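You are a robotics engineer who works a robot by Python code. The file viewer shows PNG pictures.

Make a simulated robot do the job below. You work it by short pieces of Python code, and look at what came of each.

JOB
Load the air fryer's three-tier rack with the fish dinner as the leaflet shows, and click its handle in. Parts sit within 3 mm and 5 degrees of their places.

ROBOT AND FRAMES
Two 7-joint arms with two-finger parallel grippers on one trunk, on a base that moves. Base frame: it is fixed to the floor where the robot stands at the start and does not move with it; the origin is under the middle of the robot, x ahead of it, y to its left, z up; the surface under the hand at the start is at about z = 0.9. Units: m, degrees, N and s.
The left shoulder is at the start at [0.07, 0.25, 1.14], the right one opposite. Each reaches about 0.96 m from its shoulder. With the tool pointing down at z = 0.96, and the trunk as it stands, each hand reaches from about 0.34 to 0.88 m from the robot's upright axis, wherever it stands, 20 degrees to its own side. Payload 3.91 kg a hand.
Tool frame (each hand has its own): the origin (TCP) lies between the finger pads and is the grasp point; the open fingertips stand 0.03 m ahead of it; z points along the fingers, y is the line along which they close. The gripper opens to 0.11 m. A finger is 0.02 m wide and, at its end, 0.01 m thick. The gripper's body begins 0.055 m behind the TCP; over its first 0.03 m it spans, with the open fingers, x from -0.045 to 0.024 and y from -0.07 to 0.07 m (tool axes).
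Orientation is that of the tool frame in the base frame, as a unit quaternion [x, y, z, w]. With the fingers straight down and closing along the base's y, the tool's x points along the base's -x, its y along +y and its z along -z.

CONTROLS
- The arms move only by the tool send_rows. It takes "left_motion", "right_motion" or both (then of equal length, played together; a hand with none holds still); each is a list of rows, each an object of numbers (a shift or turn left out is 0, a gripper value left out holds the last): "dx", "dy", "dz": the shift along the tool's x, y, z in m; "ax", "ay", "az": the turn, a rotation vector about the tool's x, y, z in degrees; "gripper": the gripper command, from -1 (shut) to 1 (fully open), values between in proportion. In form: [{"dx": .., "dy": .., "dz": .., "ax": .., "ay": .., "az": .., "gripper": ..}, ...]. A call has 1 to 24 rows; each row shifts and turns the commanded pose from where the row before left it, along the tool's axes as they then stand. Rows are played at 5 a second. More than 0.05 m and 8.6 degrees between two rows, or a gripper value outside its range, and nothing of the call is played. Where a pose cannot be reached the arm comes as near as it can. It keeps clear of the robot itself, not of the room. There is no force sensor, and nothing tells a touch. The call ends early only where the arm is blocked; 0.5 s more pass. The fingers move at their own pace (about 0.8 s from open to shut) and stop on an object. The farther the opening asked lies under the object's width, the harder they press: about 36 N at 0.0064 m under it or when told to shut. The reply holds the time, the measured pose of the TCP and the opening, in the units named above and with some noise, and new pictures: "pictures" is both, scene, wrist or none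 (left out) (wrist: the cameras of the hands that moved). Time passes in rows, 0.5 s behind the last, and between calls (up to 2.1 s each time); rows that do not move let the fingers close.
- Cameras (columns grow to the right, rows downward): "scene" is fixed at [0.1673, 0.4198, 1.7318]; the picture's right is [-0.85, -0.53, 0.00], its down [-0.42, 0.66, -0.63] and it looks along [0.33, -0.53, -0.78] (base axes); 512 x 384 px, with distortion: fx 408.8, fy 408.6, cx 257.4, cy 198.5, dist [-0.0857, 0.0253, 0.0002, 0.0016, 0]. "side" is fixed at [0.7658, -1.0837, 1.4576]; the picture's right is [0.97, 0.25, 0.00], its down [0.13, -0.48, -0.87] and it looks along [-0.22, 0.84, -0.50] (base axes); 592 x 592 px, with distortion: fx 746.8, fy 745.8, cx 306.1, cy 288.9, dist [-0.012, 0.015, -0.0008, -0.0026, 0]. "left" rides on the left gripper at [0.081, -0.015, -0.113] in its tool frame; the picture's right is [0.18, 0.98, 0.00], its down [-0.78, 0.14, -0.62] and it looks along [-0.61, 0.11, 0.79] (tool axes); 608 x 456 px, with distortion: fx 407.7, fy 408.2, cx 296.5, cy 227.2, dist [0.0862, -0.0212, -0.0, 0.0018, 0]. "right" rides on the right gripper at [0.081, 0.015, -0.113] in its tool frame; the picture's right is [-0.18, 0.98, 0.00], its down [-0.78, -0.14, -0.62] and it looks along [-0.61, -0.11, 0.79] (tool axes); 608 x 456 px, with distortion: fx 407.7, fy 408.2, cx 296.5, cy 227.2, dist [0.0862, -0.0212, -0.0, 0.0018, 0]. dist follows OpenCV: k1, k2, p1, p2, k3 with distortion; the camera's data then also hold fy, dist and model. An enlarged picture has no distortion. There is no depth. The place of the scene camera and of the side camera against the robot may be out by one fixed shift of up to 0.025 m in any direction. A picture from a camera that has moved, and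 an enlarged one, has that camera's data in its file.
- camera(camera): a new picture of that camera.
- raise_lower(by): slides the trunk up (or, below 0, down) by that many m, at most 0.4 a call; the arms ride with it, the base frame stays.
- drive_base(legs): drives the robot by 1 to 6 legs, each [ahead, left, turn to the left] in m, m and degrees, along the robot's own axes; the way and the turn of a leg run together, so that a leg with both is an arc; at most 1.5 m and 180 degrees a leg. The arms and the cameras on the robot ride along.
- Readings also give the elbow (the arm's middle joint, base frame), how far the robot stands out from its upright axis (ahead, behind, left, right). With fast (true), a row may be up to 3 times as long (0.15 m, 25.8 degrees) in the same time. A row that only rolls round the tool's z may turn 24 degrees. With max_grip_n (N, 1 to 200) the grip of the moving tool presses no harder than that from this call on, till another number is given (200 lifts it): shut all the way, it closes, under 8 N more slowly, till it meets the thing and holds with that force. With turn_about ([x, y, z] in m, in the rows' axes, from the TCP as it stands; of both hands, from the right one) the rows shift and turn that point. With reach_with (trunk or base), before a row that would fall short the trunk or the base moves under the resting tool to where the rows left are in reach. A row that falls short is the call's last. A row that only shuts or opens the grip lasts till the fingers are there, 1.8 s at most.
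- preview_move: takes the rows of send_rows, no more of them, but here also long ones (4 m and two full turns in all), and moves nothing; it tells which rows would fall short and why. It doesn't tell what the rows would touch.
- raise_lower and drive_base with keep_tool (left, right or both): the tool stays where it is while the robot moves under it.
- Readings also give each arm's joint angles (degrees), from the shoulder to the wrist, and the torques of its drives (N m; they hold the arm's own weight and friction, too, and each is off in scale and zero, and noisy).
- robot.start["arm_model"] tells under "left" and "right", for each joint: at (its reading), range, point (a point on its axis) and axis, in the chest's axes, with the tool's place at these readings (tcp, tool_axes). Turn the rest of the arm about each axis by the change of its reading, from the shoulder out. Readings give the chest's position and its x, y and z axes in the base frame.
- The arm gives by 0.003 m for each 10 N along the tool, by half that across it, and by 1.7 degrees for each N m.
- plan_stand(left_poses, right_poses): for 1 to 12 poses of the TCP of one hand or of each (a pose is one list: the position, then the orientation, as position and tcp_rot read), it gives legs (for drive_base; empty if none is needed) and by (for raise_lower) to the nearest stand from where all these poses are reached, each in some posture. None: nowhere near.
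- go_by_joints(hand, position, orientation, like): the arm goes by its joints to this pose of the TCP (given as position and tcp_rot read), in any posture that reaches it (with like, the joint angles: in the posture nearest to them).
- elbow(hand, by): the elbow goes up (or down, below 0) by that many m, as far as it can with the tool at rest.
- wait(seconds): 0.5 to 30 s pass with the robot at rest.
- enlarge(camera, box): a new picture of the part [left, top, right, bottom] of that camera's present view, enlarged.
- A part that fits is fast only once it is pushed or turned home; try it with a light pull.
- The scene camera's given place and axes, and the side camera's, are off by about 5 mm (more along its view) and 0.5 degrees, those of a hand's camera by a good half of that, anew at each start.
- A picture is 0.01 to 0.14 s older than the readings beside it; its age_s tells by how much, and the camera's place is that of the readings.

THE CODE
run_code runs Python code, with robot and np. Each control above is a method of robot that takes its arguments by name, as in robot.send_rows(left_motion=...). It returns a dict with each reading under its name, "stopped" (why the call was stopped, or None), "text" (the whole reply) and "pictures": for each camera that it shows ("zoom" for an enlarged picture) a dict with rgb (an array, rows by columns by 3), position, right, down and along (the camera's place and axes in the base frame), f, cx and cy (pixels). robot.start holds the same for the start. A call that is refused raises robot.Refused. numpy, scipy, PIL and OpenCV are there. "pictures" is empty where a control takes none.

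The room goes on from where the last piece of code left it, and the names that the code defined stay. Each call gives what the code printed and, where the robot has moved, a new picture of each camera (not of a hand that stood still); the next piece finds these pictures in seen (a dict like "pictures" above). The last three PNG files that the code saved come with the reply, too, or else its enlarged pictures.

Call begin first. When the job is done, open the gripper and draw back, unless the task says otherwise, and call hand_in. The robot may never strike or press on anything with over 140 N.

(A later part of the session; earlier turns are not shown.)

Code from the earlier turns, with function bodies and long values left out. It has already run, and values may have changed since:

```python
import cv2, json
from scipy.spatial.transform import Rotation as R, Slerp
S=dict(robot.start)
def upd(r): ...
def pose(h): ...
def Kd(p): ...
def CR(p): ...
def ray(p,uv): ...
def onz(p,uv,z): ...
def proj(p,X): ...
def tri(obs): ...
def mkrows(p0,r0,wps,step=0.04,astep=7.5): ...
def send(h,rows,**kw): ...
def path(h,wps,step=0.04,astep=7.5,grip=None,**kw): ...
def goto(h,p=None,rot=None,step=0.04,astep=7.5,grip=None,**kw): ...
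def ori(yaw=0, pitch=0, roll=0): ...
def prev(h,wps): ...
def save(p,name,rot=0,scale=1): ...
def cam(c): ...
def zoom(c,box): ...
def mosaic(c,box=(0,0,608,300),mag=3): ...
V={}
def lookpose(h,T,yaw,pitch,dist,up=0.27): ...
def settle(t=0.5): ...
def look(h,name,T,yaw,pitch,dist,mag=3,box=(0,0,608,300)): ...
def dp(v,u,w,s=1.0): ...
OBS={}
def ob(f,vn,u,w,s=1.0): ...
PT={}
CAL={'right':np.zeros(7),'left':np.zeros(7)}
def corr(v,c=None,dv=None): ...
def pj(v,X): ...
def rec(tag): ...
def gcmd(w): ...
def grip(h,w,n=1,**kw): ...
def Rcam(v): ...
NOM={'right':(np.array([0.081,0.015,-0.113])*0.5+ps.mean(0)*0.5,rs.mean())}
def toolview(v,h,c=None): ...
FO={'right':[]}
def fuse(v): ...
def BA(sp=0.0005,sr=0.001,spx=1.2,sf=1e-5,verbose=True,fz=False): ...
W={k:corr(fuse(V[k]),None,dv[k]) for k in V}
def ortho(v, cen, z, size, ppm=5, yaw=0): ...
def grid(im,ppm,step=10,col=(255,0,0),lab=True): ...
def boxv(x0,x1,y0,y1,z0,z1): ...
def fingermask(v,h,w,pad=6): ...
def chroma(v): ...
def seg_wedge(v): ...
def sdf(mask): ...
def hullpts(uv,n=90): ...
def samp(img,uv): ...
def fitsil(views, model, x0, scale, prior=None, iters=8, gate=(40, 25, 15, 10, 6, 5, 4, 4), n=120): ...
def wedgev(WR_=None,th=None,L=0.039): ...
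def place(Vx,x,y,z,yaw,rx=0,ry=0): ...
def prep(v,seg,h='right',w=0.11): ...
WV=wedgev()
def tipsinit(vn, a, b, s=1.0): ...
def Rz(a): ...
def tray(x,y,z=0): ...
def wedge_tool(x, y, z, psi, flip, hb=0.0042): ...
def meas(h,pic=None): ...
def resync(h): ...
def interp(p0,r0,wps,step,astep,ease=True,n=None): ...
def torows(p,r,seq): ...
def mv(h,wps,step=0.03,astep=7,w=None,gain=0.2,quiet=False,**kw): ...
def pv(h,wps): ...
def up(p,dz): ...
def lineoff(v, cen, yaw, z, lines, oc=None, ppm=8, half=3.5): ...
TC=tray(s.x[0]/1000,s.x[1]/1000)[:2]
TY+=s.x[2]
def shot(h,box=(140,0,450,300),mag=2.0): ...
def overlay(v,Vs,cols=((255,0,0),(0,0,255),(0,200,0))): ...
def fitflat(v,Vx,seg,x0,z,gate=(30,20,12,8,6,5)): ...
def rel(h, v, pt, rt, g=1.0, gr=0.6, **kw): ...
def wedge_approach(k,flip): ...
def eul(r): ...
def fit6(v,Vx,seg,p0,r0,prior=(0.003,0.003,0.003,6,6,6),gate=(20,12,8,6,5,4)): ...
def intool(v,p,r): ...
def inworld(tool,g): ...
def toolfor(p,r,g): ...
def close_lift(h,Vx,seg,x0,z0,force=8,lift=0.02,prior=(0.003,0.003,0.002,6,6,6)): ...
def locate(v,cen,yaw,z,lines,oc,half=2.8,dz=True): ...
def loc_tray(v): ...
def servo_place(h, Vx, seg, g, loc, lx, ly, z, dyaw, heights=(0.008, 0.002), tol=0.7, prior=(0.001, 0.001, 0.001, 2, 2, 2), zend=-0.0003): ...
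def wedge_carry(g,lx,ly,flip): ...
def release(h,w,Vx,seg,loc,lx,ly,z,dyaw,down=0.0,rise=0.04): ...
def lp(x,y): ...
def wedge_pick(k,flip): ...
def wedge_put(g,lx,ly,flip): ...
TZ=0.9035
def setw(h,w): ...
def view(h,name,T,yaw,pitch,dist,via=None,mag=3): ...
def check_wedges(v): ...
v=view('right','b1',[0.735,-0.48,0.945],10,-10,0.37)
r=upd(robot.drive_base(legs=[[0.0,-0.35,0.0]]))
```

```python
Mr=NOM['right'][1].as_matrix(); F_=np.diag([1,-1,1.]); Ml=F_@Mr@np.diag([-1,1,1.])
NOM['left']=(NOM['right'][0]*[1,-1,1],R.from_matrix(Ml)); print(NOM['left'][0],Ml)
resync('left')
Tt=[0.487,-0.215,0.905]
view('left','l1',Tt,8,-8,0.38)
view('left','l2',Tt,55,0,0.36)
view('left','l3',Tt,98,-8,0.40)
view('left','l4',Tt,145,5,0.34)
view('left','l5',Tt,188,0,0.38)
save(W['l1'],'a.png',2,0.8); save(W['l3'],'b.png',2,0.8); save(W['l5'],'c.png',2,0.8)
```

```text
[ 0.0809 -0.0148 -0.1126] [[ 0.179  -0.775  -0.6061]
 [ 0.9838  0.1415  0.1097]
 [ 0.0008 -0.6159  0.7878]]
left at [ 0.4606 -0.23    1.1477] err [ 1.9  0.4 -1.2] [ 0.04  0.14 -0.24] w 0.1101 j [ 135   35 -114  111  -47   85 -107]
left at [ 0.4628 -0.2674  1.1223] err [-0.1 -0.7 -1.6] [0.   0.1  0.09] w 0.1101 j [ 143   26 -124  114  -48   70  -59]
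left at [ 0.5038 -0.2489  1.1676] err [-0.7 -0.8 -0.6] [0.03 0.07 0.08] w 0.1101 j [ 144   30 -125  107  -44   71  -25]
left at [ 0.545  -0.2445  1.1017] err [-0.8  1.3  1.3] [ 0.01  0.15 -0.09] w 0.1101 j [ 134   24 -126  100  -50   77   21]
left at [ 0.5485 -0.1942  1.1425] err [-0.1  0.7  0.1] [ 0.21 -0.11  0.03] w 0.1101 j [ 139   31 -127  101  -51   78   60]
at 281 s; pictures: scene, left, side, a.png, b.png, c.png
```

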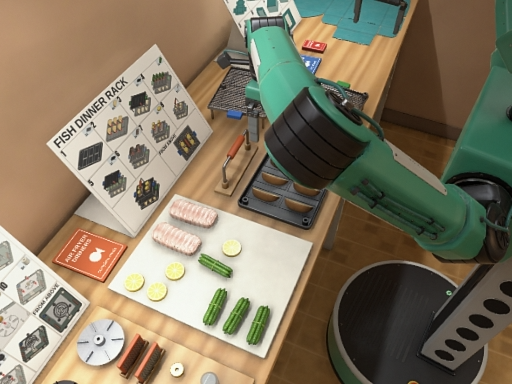

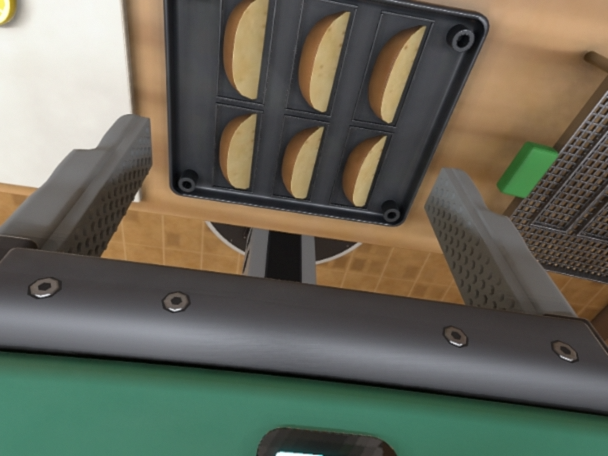

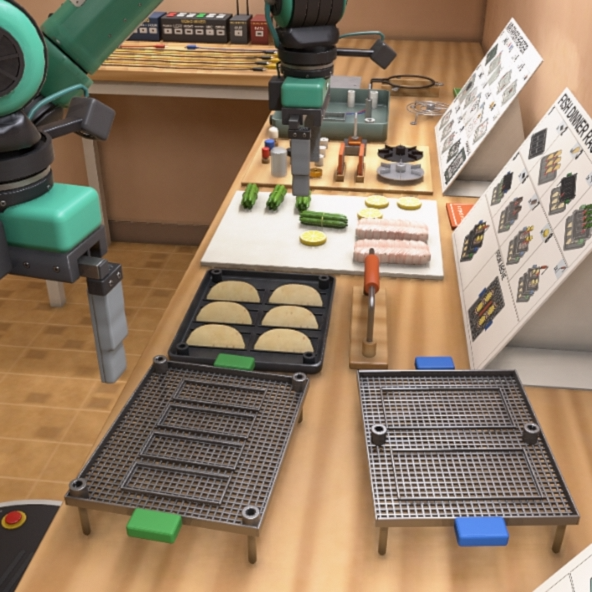

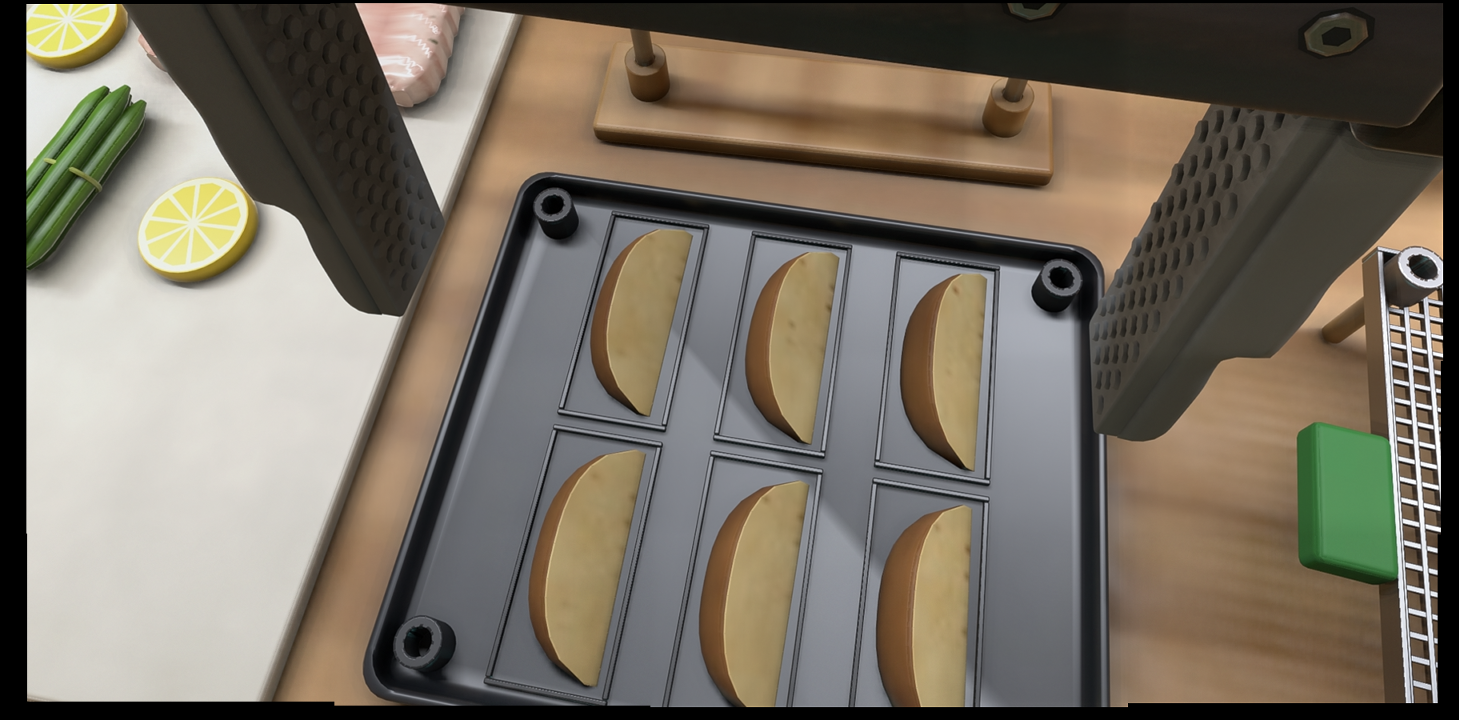

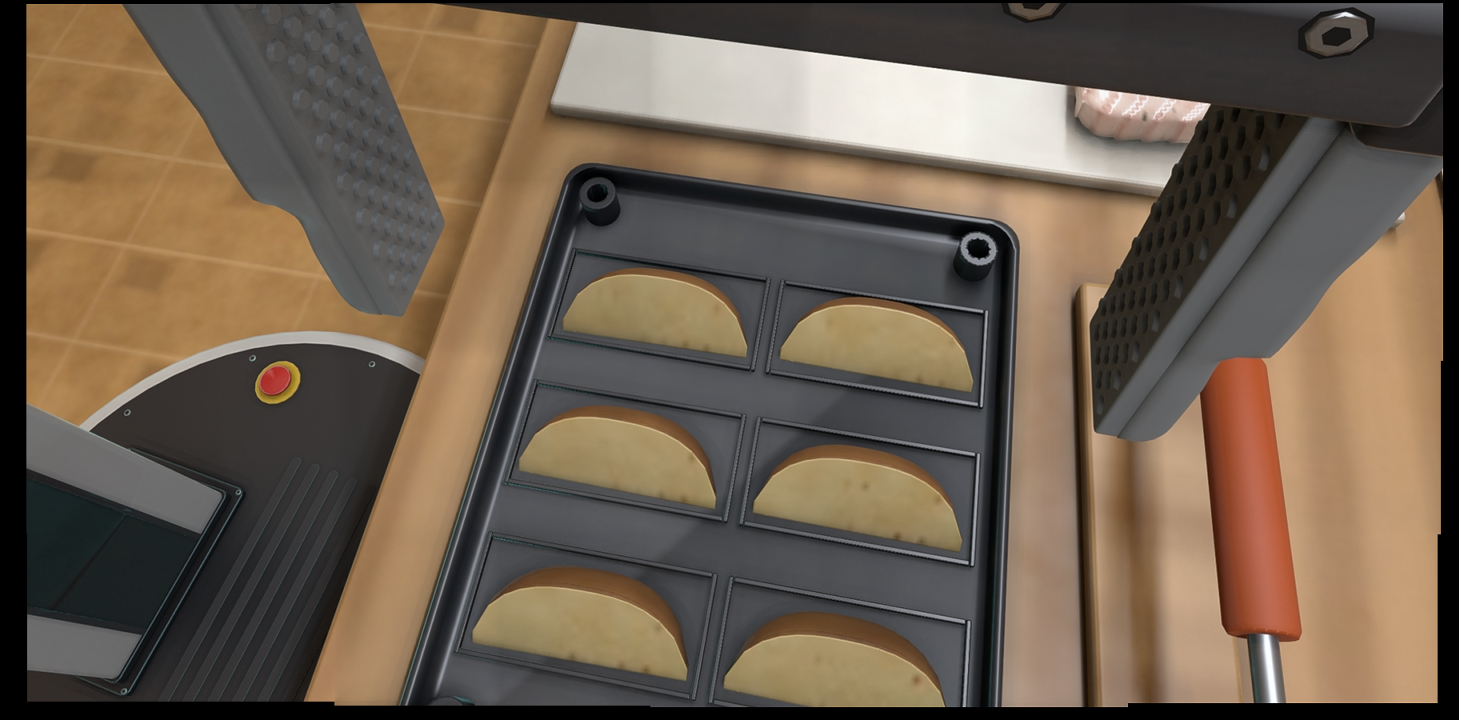

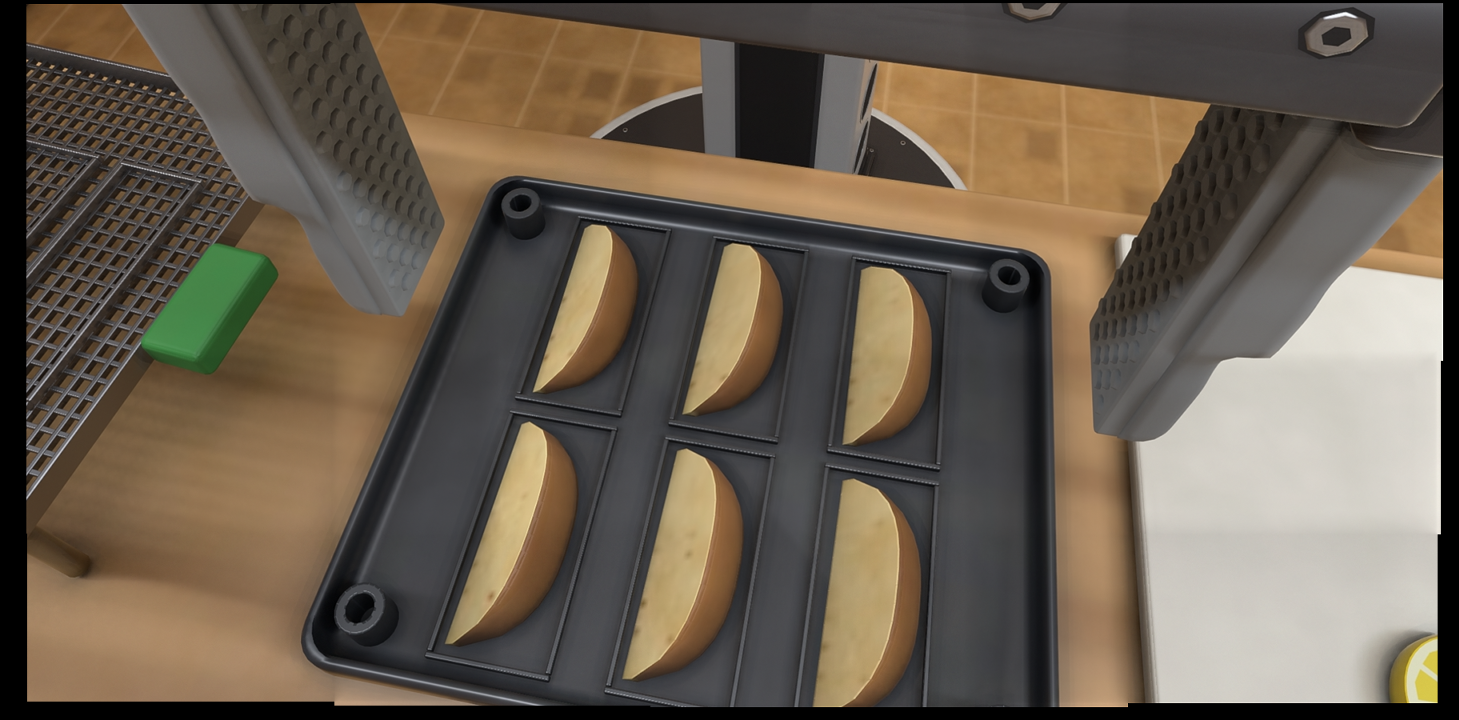

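```python
view('left','l6',Tt,265,0,0.36,via=[(np.array([0.53,-0.18,1.14]),ori(230))])
mv('left',(np.array([0.50,0.05,1.15]),ori(265)))
view('right','s1',Tt,-90,0,0.37)
view('right','s2',Tt,-170,0,0.37)
view('right','s3',Tt,-255,0,0.37,via=[(np.array([0.52,-0.27,1.14]),ori(-215))])
for n,uv,s_ in [('l5',(403,315),1),('l5',(1095,431),1),('l5',(444,223),-1),('l5',(1090,324),-1)]: FO.setdefault('left',[]).append((V[n],dp(V[n],*uv,.8),s_,0.1101))
post=['l1','l2','l3','l4','l5','l6','s1','s2','s3']
def auto_obs(k):
    v=W[k]; pr=prep(v,seg_wedge,v['h'],v['w'])
    for i,lx in enumerate((0.046,-0.046)):
        for j,ly in enumerate((0.06,0,-0.06)):
            pt=tray(lx,ly,TZ); x,info=fitsil([pr],lambda x:place(WV,x[0],x[1],TZ,x[2]),[pt[0],pt[1],TY],[1e-3,1e-3,1],gate=(25,18,12,8,6,5))
            if info['n']>95 and info['med']<1.3: OBS.setdefault(f'w{i}{j}',{})[k]=tuple(pj(v,[x[0],x[1],TZ+0.004])[0])
for k in post: auto_obs(k)
print({f:list(o) for f,o in OBS.items() if f[0]=='w'})
c,dv,X=BA(fz=True)
for i,lx in enumerate((0.046,-0.046)):
    for j,ly in enumerate((0.06,0,-0.06)): print(np.round(Rz(-TY).apply(X[f'w{i}{j}']-tray(lx,ly,TZ+0.004))*1000,1))
```

```text
left at [ 0.4812 -0.1576  1.1233] err [-0.8  0.6 -0.6] [ 0.1  -0.03 -0.26] w 0.1101 j [ 142   41 -126  115  -55   78  143]
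left at [0.5    0.0494 1.1482] err [-0.  -0.6 -1.8] [0.01 0.07 0.11] w 0.1101 j [ 144   65 -127  106  -66   97  121]
right at [ 0.4977 -0.1554  1.1346] err [ 0.1 -0.4  1.5] [-0.02  0.24 -0.2 ] w 0.1096 j [ 128  -12 -108   72  -46   80  -16]
right at [ 0.5485 -0.216   1.1334] err [ 0.6 -0.9  0.3] [-0.21 -0.07  0.05] w 0.1096 j [ 135   -9 -123   73  -34   74   50]
right at [ 0.4922 -0.2749  1.1333] err [-0.1  0.8  0.2] [0.25 0.02 0.13] w 0.1096 j [ 146   -4 -129   92  -26   65  133]
{'w00': ['l1', 'l2', 'l6', 's1', 's3'], 'w01': ['l1', 'l2', 'l3', 'l6', 's1', 's2', 's3'], 'w02': ['l1', 'l2', 'l5', 'l6', 's1', 's2', 's3'], 'w10': ['l1', 'l2', 'l3', 'l6', 's1', 's3'], 'w11': ['l1', 'l2', 'l3', 'l6', 's1', 's2', 's3'], 'w12': ['l3', 'l6', 's1', 's2']}
rms px 0.5858649846263676 cost 78.84690156614964 dof 134 finger [0.0096 0.0008]
right [-1.0681 -0.4155 -4.4406] [-0.0749  0.4999  0.1947] -3.298391085236971e-08 sd [0.2869 0.328  0.8635] [0.098  0.0597 0.0634]
left [0.2491 0.2404 2.0505] [-0.2081 -0.0729 -0.0378] 2.0021535008216385e-08 sd [0.5233 0.5132 0.9404] [0.1349 0.1076 0.1126]
g1 [-0.19  0.26 -0.27] [ 0.015  0.029 -0.008]
g2 [ 0.63 -0.02  0.01] [-0.008 -0.046  0.032]
l1 [-0.36 -0.09 -0.03] [-0.008  0.03   0.001]
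l2 [-0.15  0.15 -0.12] [0.006 0.011 0.015]
l3 [0.16 0.59 0.11] [ 0.054 -0.013 -0.012]
l5 [-0.01  0.11 -0.03] [ 0.01   0.    -0.002]
l6 [ 0.24  0.11 -0.16] [ 0.012 -0.02   0.   ]
r0 [-0.51  0.09 -0.01] [ 0.016  0.035 -0.02 ]
r1 [ 0.22  0.12 -0.1 ] [-0.017 -0.02  -0.028]
r2 [0.3  0.44 0.03] [ 0.049 -0.032 -0.022]
r3 [ 0.13 -0.23  0.19] [-0.037 -0.024 -0.01 ]
r4 [-0.36 -0.02 -0.03] [0.    0.04  0.021]
r5 [-0.35 -0.59  0.33] [-0.054  0.025 -0.014]
r6 [-0.07  0.01  0.05] [-0.002  0.007  0.004]
r7 [ 0.19 -0.05 -0.19] [ 0.001 -0.026  0.054]
s1 [-0.01 -0.39  0.13] [-0.036  0.002  0.008]
s2 [-0.04 -0.07  0.09] [-0.006  0.008  0.007]
s3 [ 0.17 -0.41  0.01] [-0.029 -0.011 -0.013]
NL [ 0.3914 -0.1334  0.9178]
NR [ 0.4203 -0.3348  0.9195]
L1 [0.5019 0.0276 0.918 ]
Af [ 0.4624 -0.0113  0.9082]
An [ 0.412  -0.0707  0.9087]
FL [ 0.554  -0.1097  0.9183]
FR [ 0.5835 -0.3121  0.9172]
Bf [ 0.5588 -0.045   0.9094]
Bn [ 0.4833 -0.064   0.9094]
gFR [ 0.6105 -0.6226  0.9633]
gNL [ 0.4359 -0.4279  0.9625]
gNR [ 0.447  -0.6312  0.9634]
w00 [ 0.5246 -0.156   0.9073]
w01 [ 0.5329 -0.2172  0.9074]
w02 [ 0.5415 -0.2767  0.9077]
w10 [ 0.4335 -0.1707  0.9074]
w11 [ 0.4413 -0.2306  0.9074]
w12 [ 0.4507 -0.2901  0.9073]
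[ 0.8  0.3 -0.2]
[ 0.1 -1.5 -0.1]
[ 0.  -1.6  0.2]
[ 0.5 -1.1 -0.1]
[-0.4 -1.4 -0.1]
[ 0.3 -1.7 -0.2]
at 301 s; pictures: scene, right, left, side, 1100_zoom.png, 1101_zoom.png, 1102_zoom.png
```

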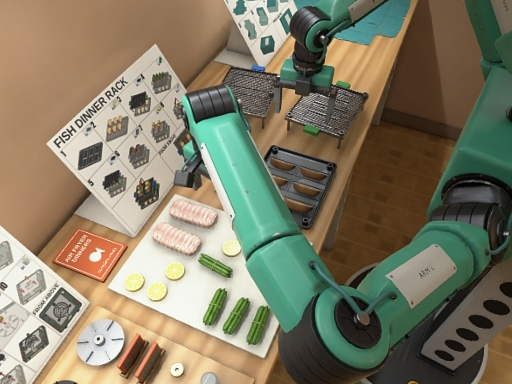

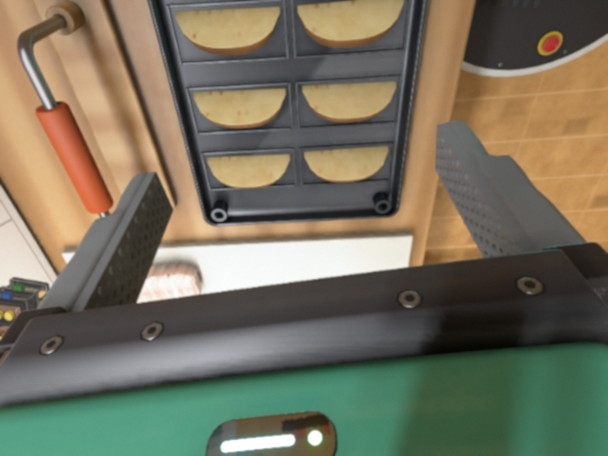

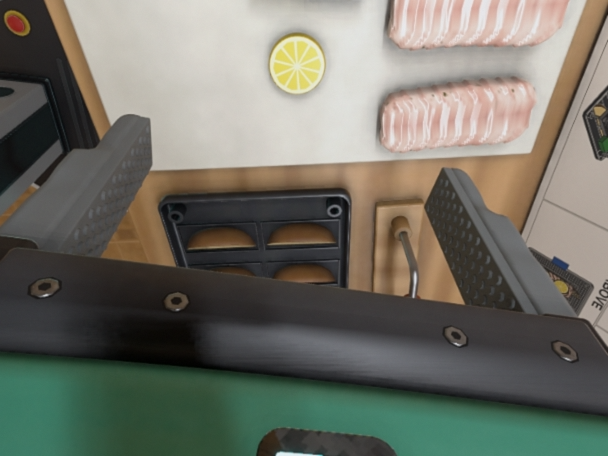

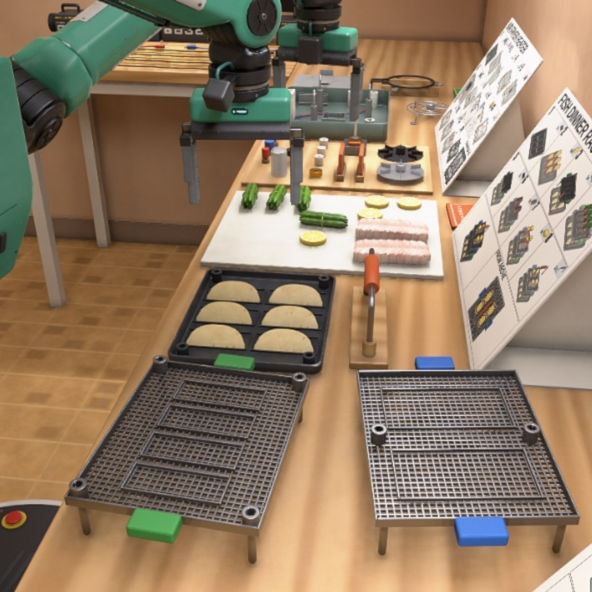

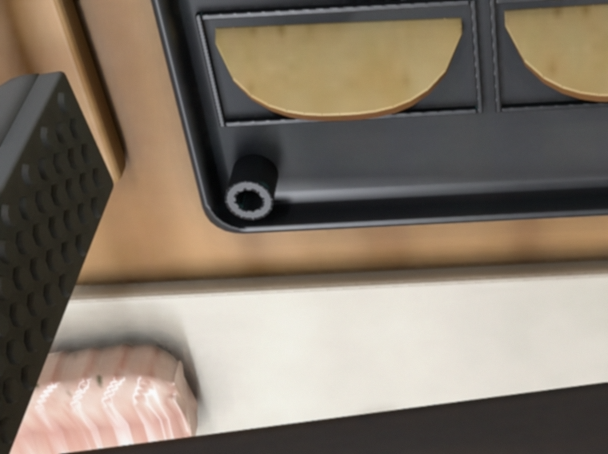

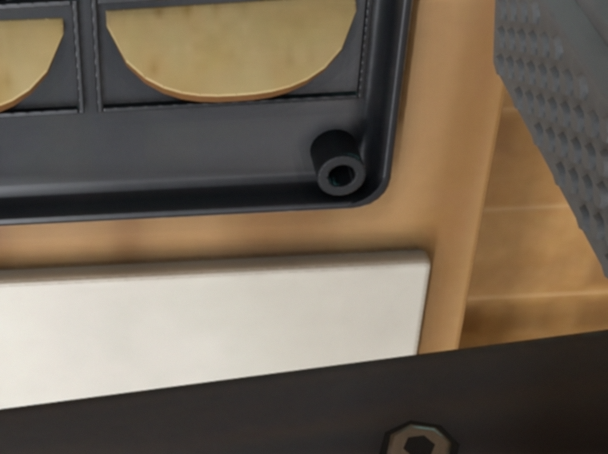

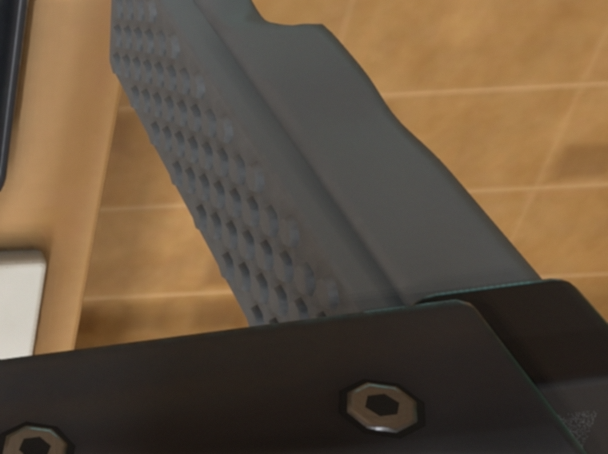

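```python
CAL.update(c); PT.update(X)
for k in V:
    W[k]=corr(fuse(V[k]),None,dv.get(k)); W[k].update(h=V[k]['cam'],w=0.11)
for k in post: print(k,loc_tray(W[k]))
view('right','g3',[0.52,-0.56,0.945],-267,0,0.36)
view('right','b1',[0.75,-0.49,0.945],-258,0,0.36)
save(W['g3'],'b.png',2); save(W['b1'],'c.png',2)
save(zoom('side',[55,450,285,590]),'a.png',0,2)
```

```text
l1 (array([ 0.4874, -0.2232]), np.float64(8.235178334614847), np.float64(0.0014441503946655571), (array([ 0.24, -0.79, -0.1 ,  1.44]), 10, 17, 0.05))
l2 (array([ 0.4876, -0.2232]), np.float64(8.203497669199782), np.float64(0.0013536836903278975), (array([ 0.44, -0.81, -0.14,  1.35]), 10, 13, 0.07))
l3 (array([ 0.4874, -0.2234]), np.float64(8.296182169179936), np.float64(0.001617015478636974), (array([ 0.28, -1.  , -0.04,  1.62]), 12, 14, 0.09))
l4 (array([ 0.4872, -0.2237]), np.float64(8.60157504378678), np.float64(0.00240158842646689), (array([-0.03, -1.32,  0.26,  2.4 ]), 8, 12, 0.23))
l5 (array([ 0.4877, -0.223 ]), np.float64(8.315471301716046), np.float64(0.0011970830142371085), (array([ 0.58, -0.68, -0.02,  1.2 ]), 10, 19, 0.12))
l6 (array([ 0.4875, -0.223 ]), np.float64(8.152007081613087), np.float64(0.0009973984772399468), (array([ 0.37, -0.59, -0.19,  1.  ]), 12, 21, 0.15))
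s1 (array([ 0.4877, -0.2229]), np.float64(8.160835704270108), np.float64(0.0009818249641219906), (array([ 0.58, -0.54, -0.18,  0.98]), 12, 17, 0.07))
s2 (array([ 0.4876, -0.2232]), np.float64(8.33862939456551), np.float64(0.00012308804486890483), (array([ 0.51, -0.86, -0.  ,  0.12]), 10, 16, 0.23))
s3 (array([ 0.4872, -0.2231]), np.float64(8.369878251238276), np.float64(0.0009531929009210523), (array([ 0.06, -0.66,  0.03,  0.95]), 12, 13, 0.15))
right at [ 0.5118 -0.6158  1.1629] err [-1.2  0.9 -1. ] [-0.03  0.12  0.26] w 0.1096 j [ 142   46 -125  107  -56   87  136]
right at [ 0.7524 -0.5472  1.1667] err [ 0.4 -0.1  2.8] [ 0.09  0.1  -0.26] w 0.1096 j [ 120   16 -120   50  -56   94  106]
at 309 s; pictures: scene, right, side, b.png, c.png, a.png
```

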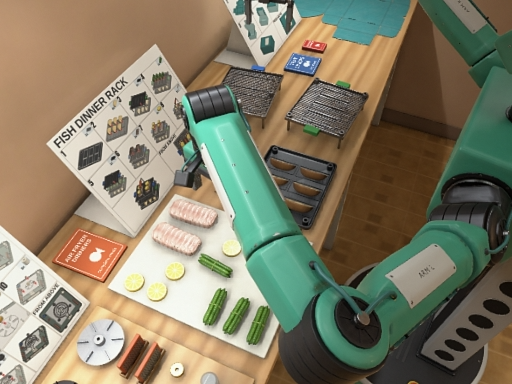

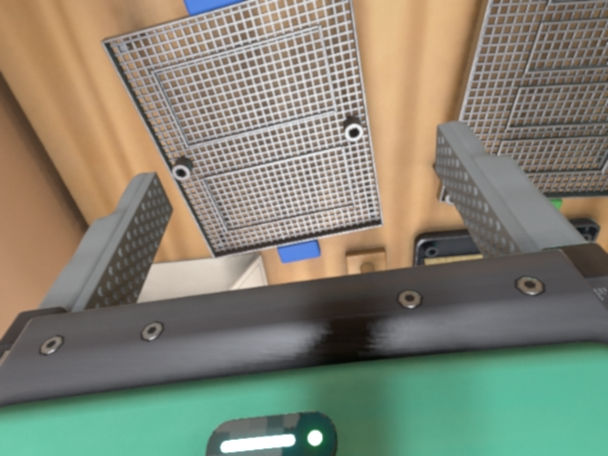

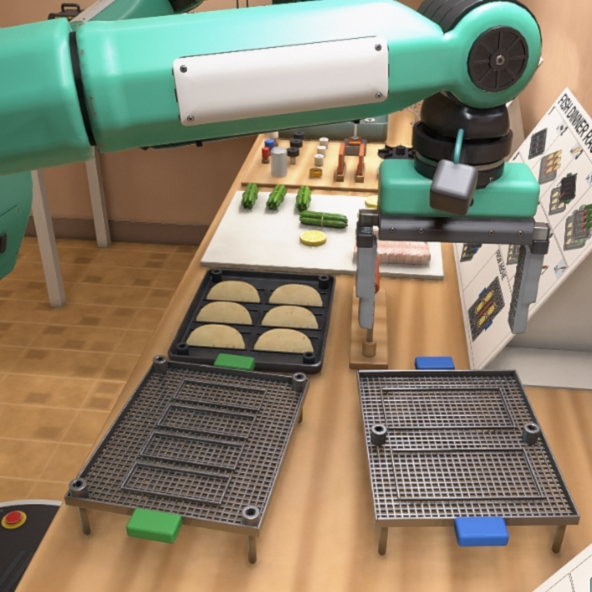

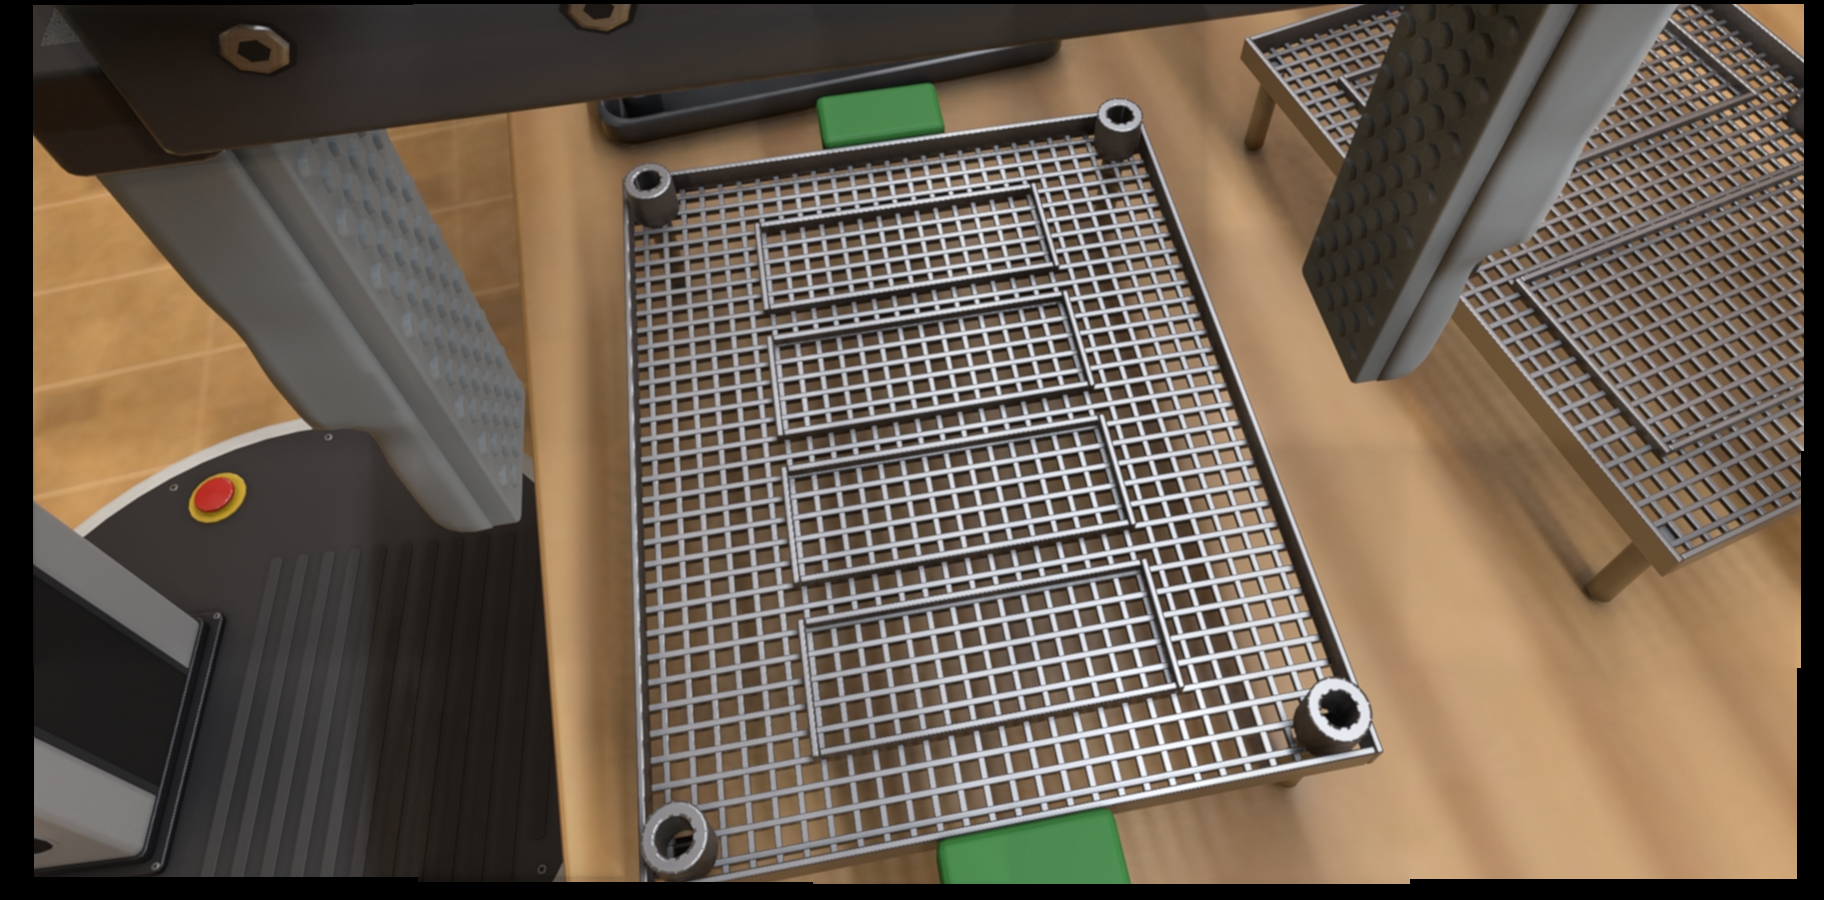

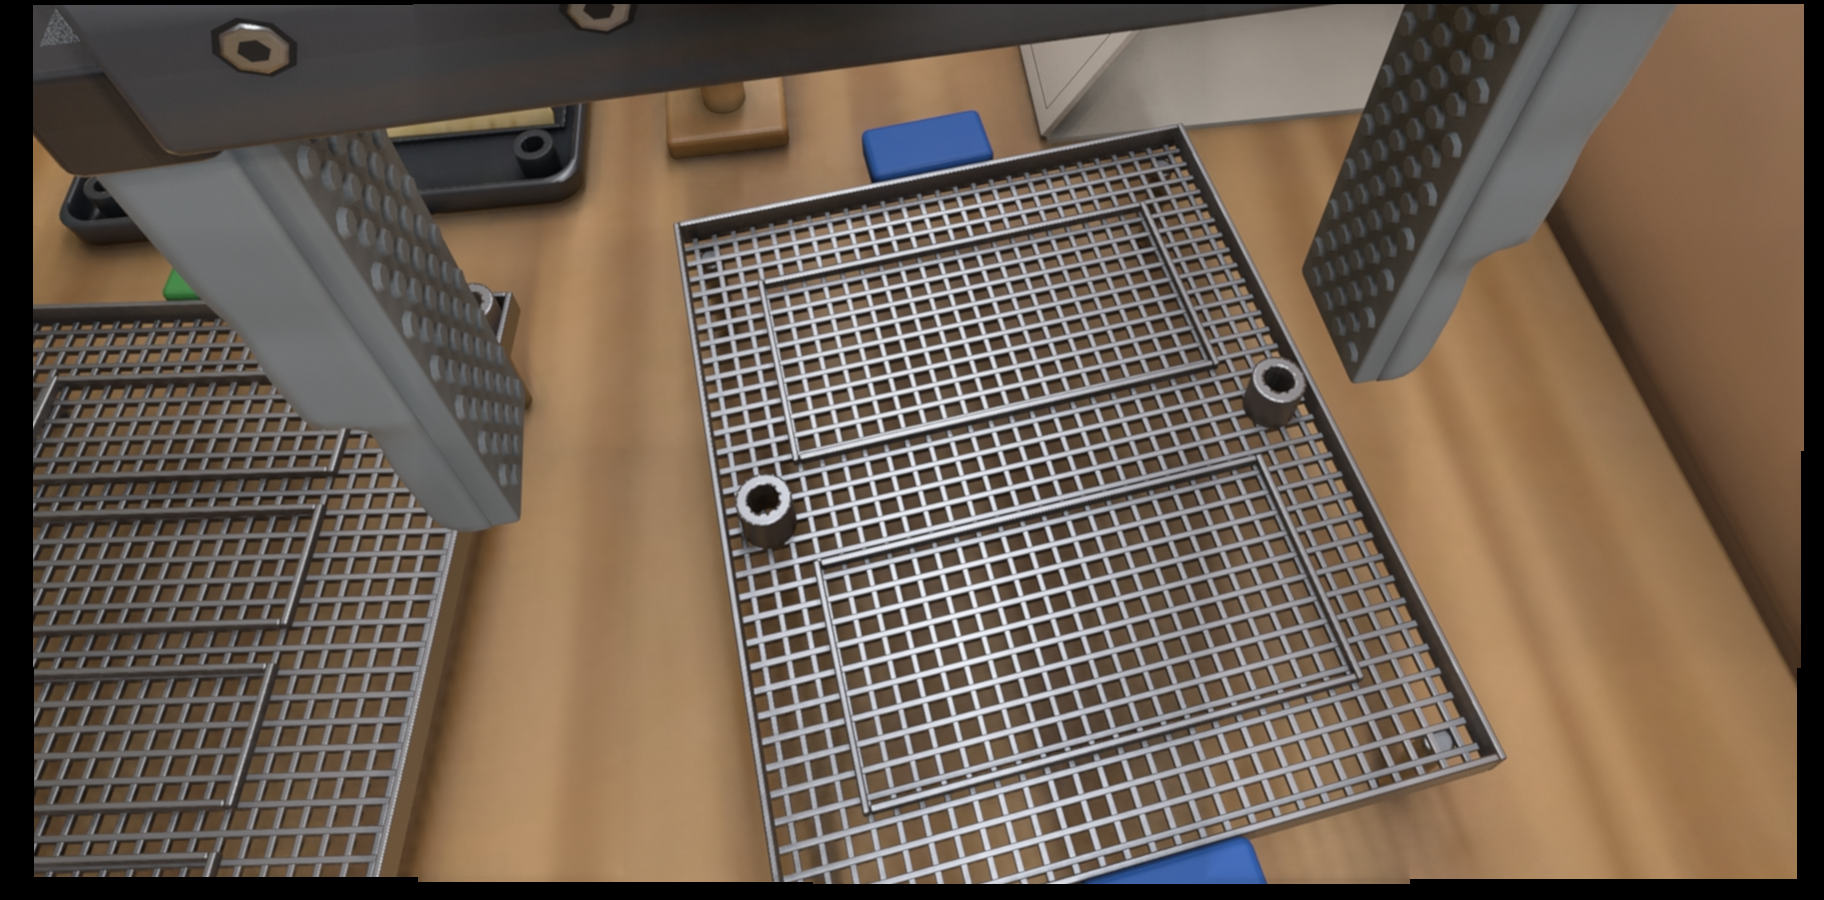

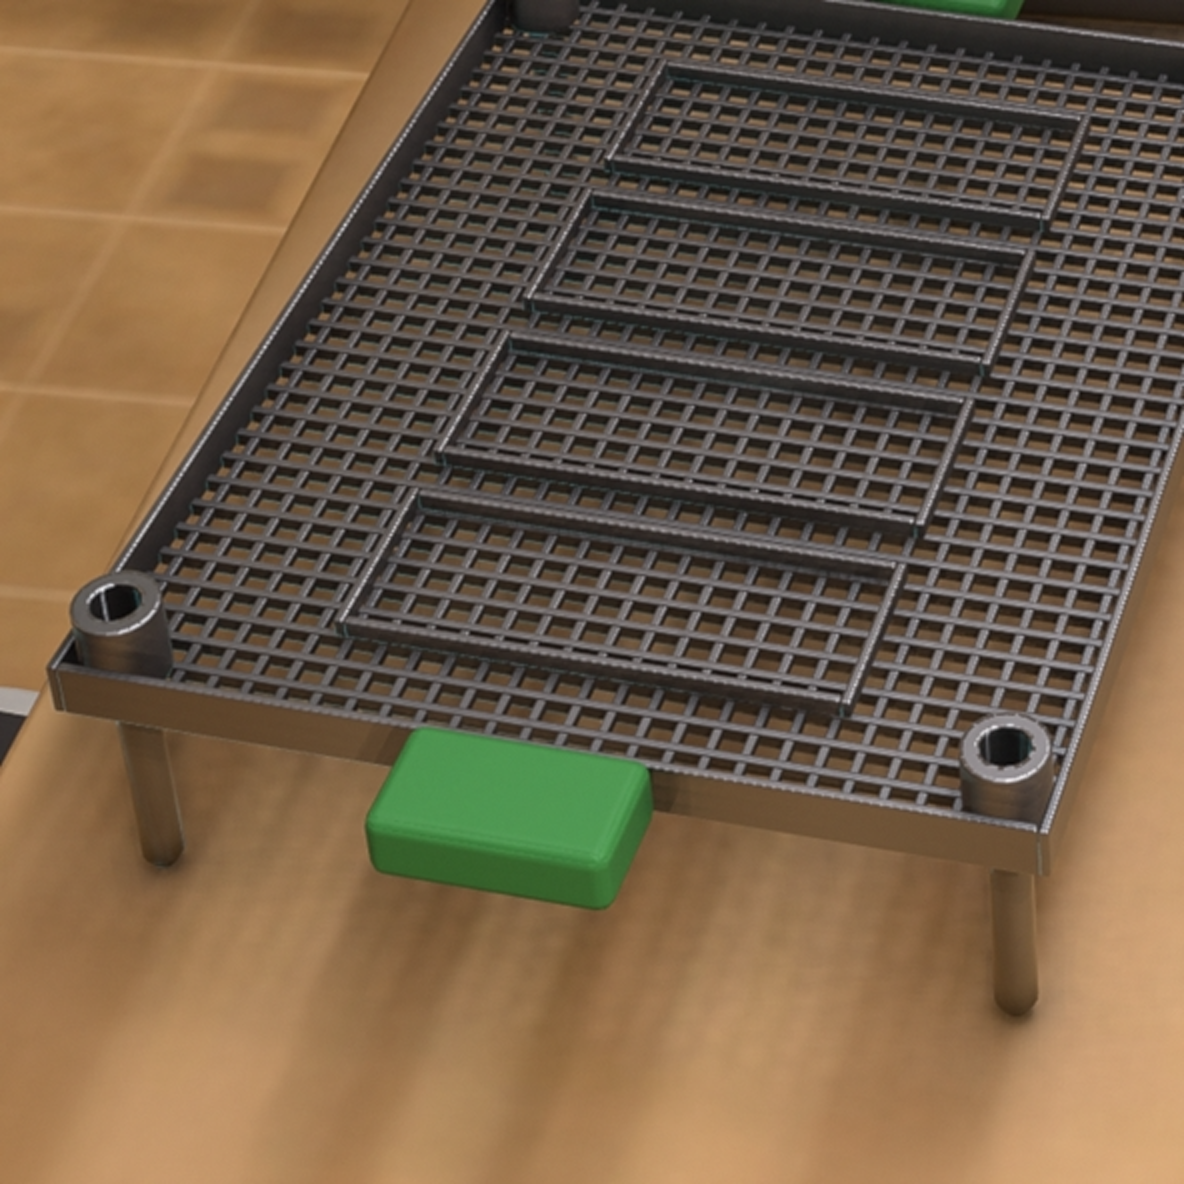

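```python
TC=np.array([0.4875,-0.2231]); TY=8.3; TZ=0.9042
for f,u,w in [('gNL',649,181),('gFL',1120,115),('gNR',677,835),('gFR',1339,708)]: ob(f,'g3',u,w)
ob('gFL','l1',1418,268,.8)
G={}
for f in('gFL','gFR','gNR','gNL'): G[f],e=tri([(W[k],uv) for k,uv in OBS[f].items()]); print(f,G[f],e)
def fit2d(loc_,wor):
    a=np.array(loc_)[:,:2]; b=np.array(wor)[:,:2]; a0=a-a.mean(0); b0=b-b.mean(0)
    ya=np.degrees(np.arctan2((a0[:,0]*b0[:,1]-a0[:,1]*b0[:,0]).sum(),(a0*b0).sum())); M=Rz(ya).as_matrix()[:2,:2]; c=b.mean(0)-M@a.mean(0)
    return c,ya,(b-a@M.T-c)*1000
GC,GY,e=fit2d([[.082,.102],[.082,-.102],[-.082,-.102],[-.082,.102]],[G[f] for f in('gFL','gFR','gNR','gNL')]); print(GC,GY,e)
def seg_green(v):
    im=chroma(v); return (im[...,1]-np.maximum(im[...,0],im[...,2]))/(im.sum(2)+25)>0.06
def seg_blue(v):
    im=chroma(v); return (im[...,2]-im[...,0])/(im.sum(2)+25)>0.15
_sp=np.array([[np.cos(a)*np.cos(b),np.sin(a)*np.cos(b),np.sin(b)] for a in np.radians(np.arange(0,360,22.5)) for b in np.radians([-90,-60,-30,0,30,60,90])])
def rbox(lx,ly,lz,r): return np.vstack([c_+r*_sp for c_ in boxv(-lx/2+r,lx/2-r,-ly/2+r,ly/2-r,-lz/2+r,lz/2-r)])
for s_,vs in((1,['r1','g3','l1','l5','g1']),(-1,['g1','g2','g3'])):
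    pr=[prep(W[k],seg_green,W[k]['h']) for k in vs]
    x,info=fitsil(pr,lambda x:Rz(GY).apply(rbox(x[3],x[4],x[5],0.002)+[x[0],x[1],x[2]])+np.r_[GC,0],[0,s_*0.124,0.951,0.044,0.024,0.012],[1e-3]*6,gate=(15,10,8,6,5)); print(s_,x,info)
save(grid(ortho(W['g3'],GC,0.950,(0.25,0.21),5,GY),5),'a.png')
```

```text
gFL [ 0.5992 -0.4186  0.9633] [0.0008, 0.0005, 0.0004]
gFR [ 0.6101 -0.6219  0.9642] [0.0004, 0.0002, 0.0002]
gNR [ 0.4471 -0.6306  0.9642] [0.0004, 0.0002, 0.0002]
gNL [ 0.4359 -0.4276  0.9633] [0.0007, 0.0002, 0.0001, 0.0003, 0.0006]
[ 0.5231 -0.5247] 3.099338375663707 [[-0.2184 -0.2229]
 [-0.3578  0.1611]
 [ 0.3551  0.3428]
 [ 0.2211 -0.281 ]]
1 [-0.0001  0.1238  0.9533  0.0429  0.0219  0.0151] {'n': 390, 'of': 600, 'med': 1.38}
-1 [-0.0003 -0.124   0.9561  0.0439  0.0248  0.0052] {'n': 294, 'of': 360, 'med': 1.76}
at 309 s; pictures: a.png
```

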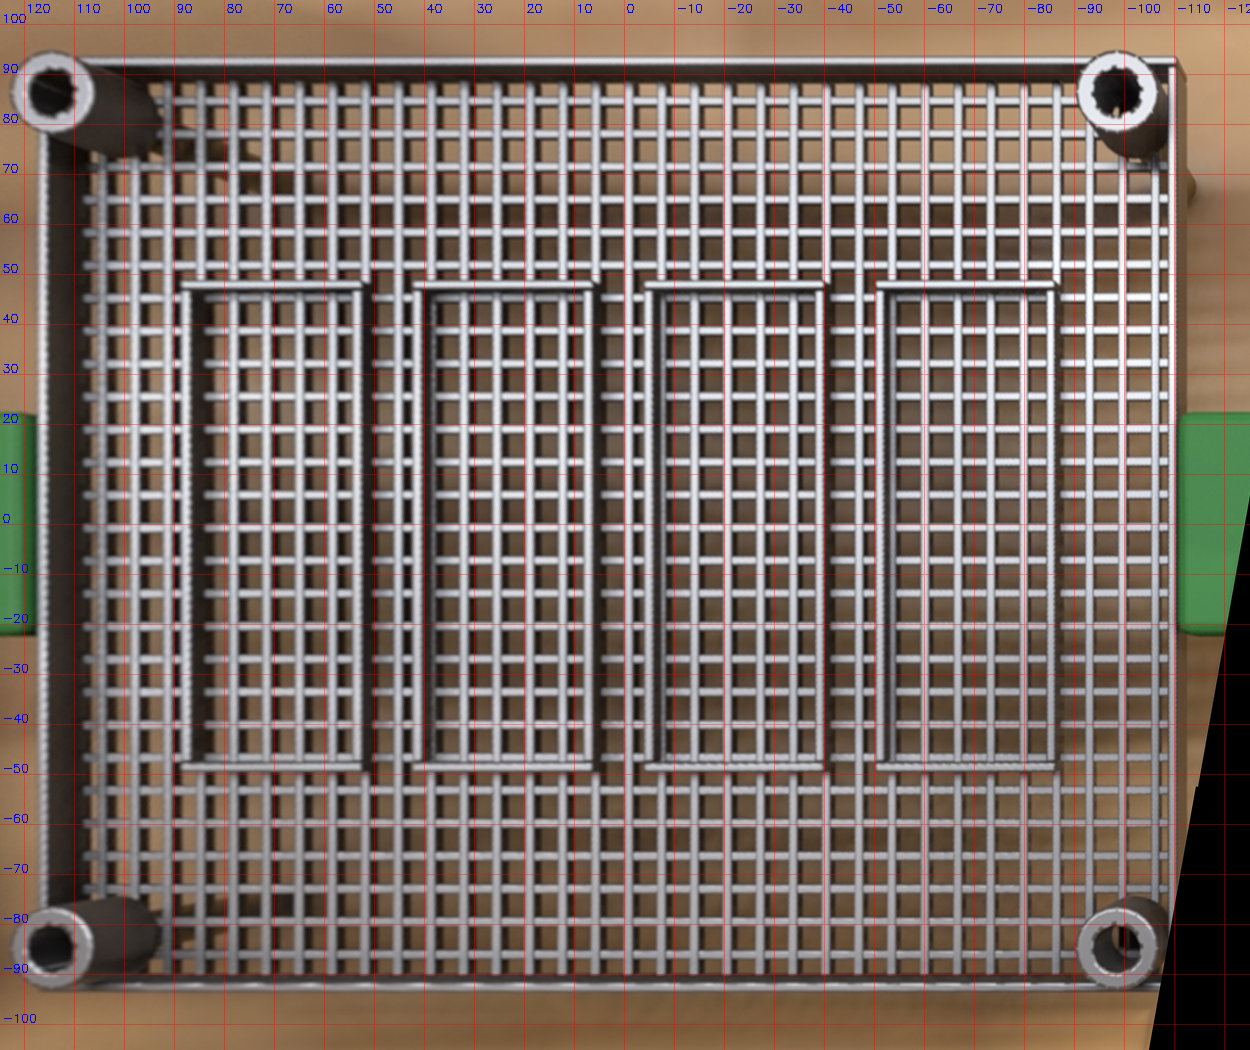

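```python
TABY=0.126; TABZ=0.969; Z0=0.9008
def tabpose(h,c,ya,dz=0):
    s=1 if h=='left' else -1
    return np.r_[c,TABZ+dz]+Rz(ya).apply([0,s*TABY,0]),ori(ya-90*s)
for h in('left','right'):
    p,r=tabpose(h,GC,GY); q,r2=tabpose(h,TC,TY,0.003)
    print(h,pv(h,[(up(p,0.13),r),(p,r),(up(p,0.05),r),(up(q,0.05),r2),(q,r2)]))
p,r=tabpose('right',GC,GY,0.05); mv('right',[(up(p,0.12),r),(p,r)],w=0.06,max_grip_n=200)
p,r=tabpose('left',GC,GY,0.05); mv('left',[(up(p,0.12),r),(p,r)],w=0.06)
def fitring(v,X0,radii=(0.0046,0.0077),rng=3.0,oc=None,ppm=10):
    g=cv2.cvtColor(ortho(v,X0[:2],X0[2],(0.03,0.03),ppm),cv2.COLOR_RGB2GRAY).astype(np.float32); g=np.log(cv2.GaussianBlur(g,(0,0),1.5)+12)
    gy,gx=np.gradient(g); a=np.linspace(0,2*np.pi,72,endpoint=False); c0=(g.shape[0]-1)/2; n=int(rng*ppm); sc_=np.zeros((2*n+1,2*n+1)); ii,jj=np.mgrid[-n:n+1,-n:n+1]
    for k,rr in enumerate(radii):
        for t in a:
            uv=np.c_[(c0+jj+rr*1000*ppm*np.cos(t)).ravel(),(c0+ii+rr*1000*ppm*np.sin(t)).ravel()]; d=(samp(gx,uv)*np.cos(t)+samp(gy,uv)*np.sin(t)).reshape(ii.shape)
            sc_+=np.sqrt(np.clip(d,0,None)) if k==0 else np.sqrt(np.abs(d))*0.8
    sc_=cv2.GaussianBlur(sc_,(0,0),1.5); i,j=np.unravel_index(sc_.argmax(),sc_.shape)
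    return np.array([X0[0]-(i-n)/ppm/1000,X0[1]-(j-n)/ppm/1000,X0[2]])
def circ(im,v,X,r,col):
    a=np.linspace(0,2*np.pi,40); uv=pj(v,np.array(X)+r*np.c_[np.cos(a),np.sin(a),0*a]); cv2.polylines(im,[np.round(uv*16).astype(np.int32)],True,col,1,cv2.LINE_AA,4)
BOX2=(70,20,540,290)
VV={h:shot(h,BOX2,3) for h in('left','right')}
ims=[]
for h,s_ in(('left',1),('right',-1)):
    v=VV[h]; im=v['rgb'].copy()
    for sx in(1,-1):
        X0=np.r_[GC,0.9638]+Rz(GY).apply([sx*0.082,s_*0.102,0]); X1=fitring(v,X0); print(h,sx,(X1-X0)*1000); circ(im,v,X1,0.0046,(255,0,0)); circ(im,v,X1,0.0077,(255,0,0))
    save(im,h+'.png',2)
```

```text
left every row is in reach
right every row is in reach
right at [ 0.5318 -0.6519  1.02  ] err [ 2.  -1.4  1. ] [ 0.31 -0.1   0.24] w 0.06 j [ 126   54 -124  112  -72   78  137]
left at [ 0.5168 -0.3975  1.0218] err [0.5 1.4 2.8] [-0.29  0.07 -0.17] w 0.0599 j [ 125    8 -120   99  -56   64  167]
left 1 [ 2.5 -2.1  0. ]
left -1 [ 0.6 -2.   0. ]
right 1 [ 1.4 -0.1  0. ]
right -1 [1.5 0.3 0. ]
at 319 s; pictures: scene, right, left, side, left.png, right.png
```

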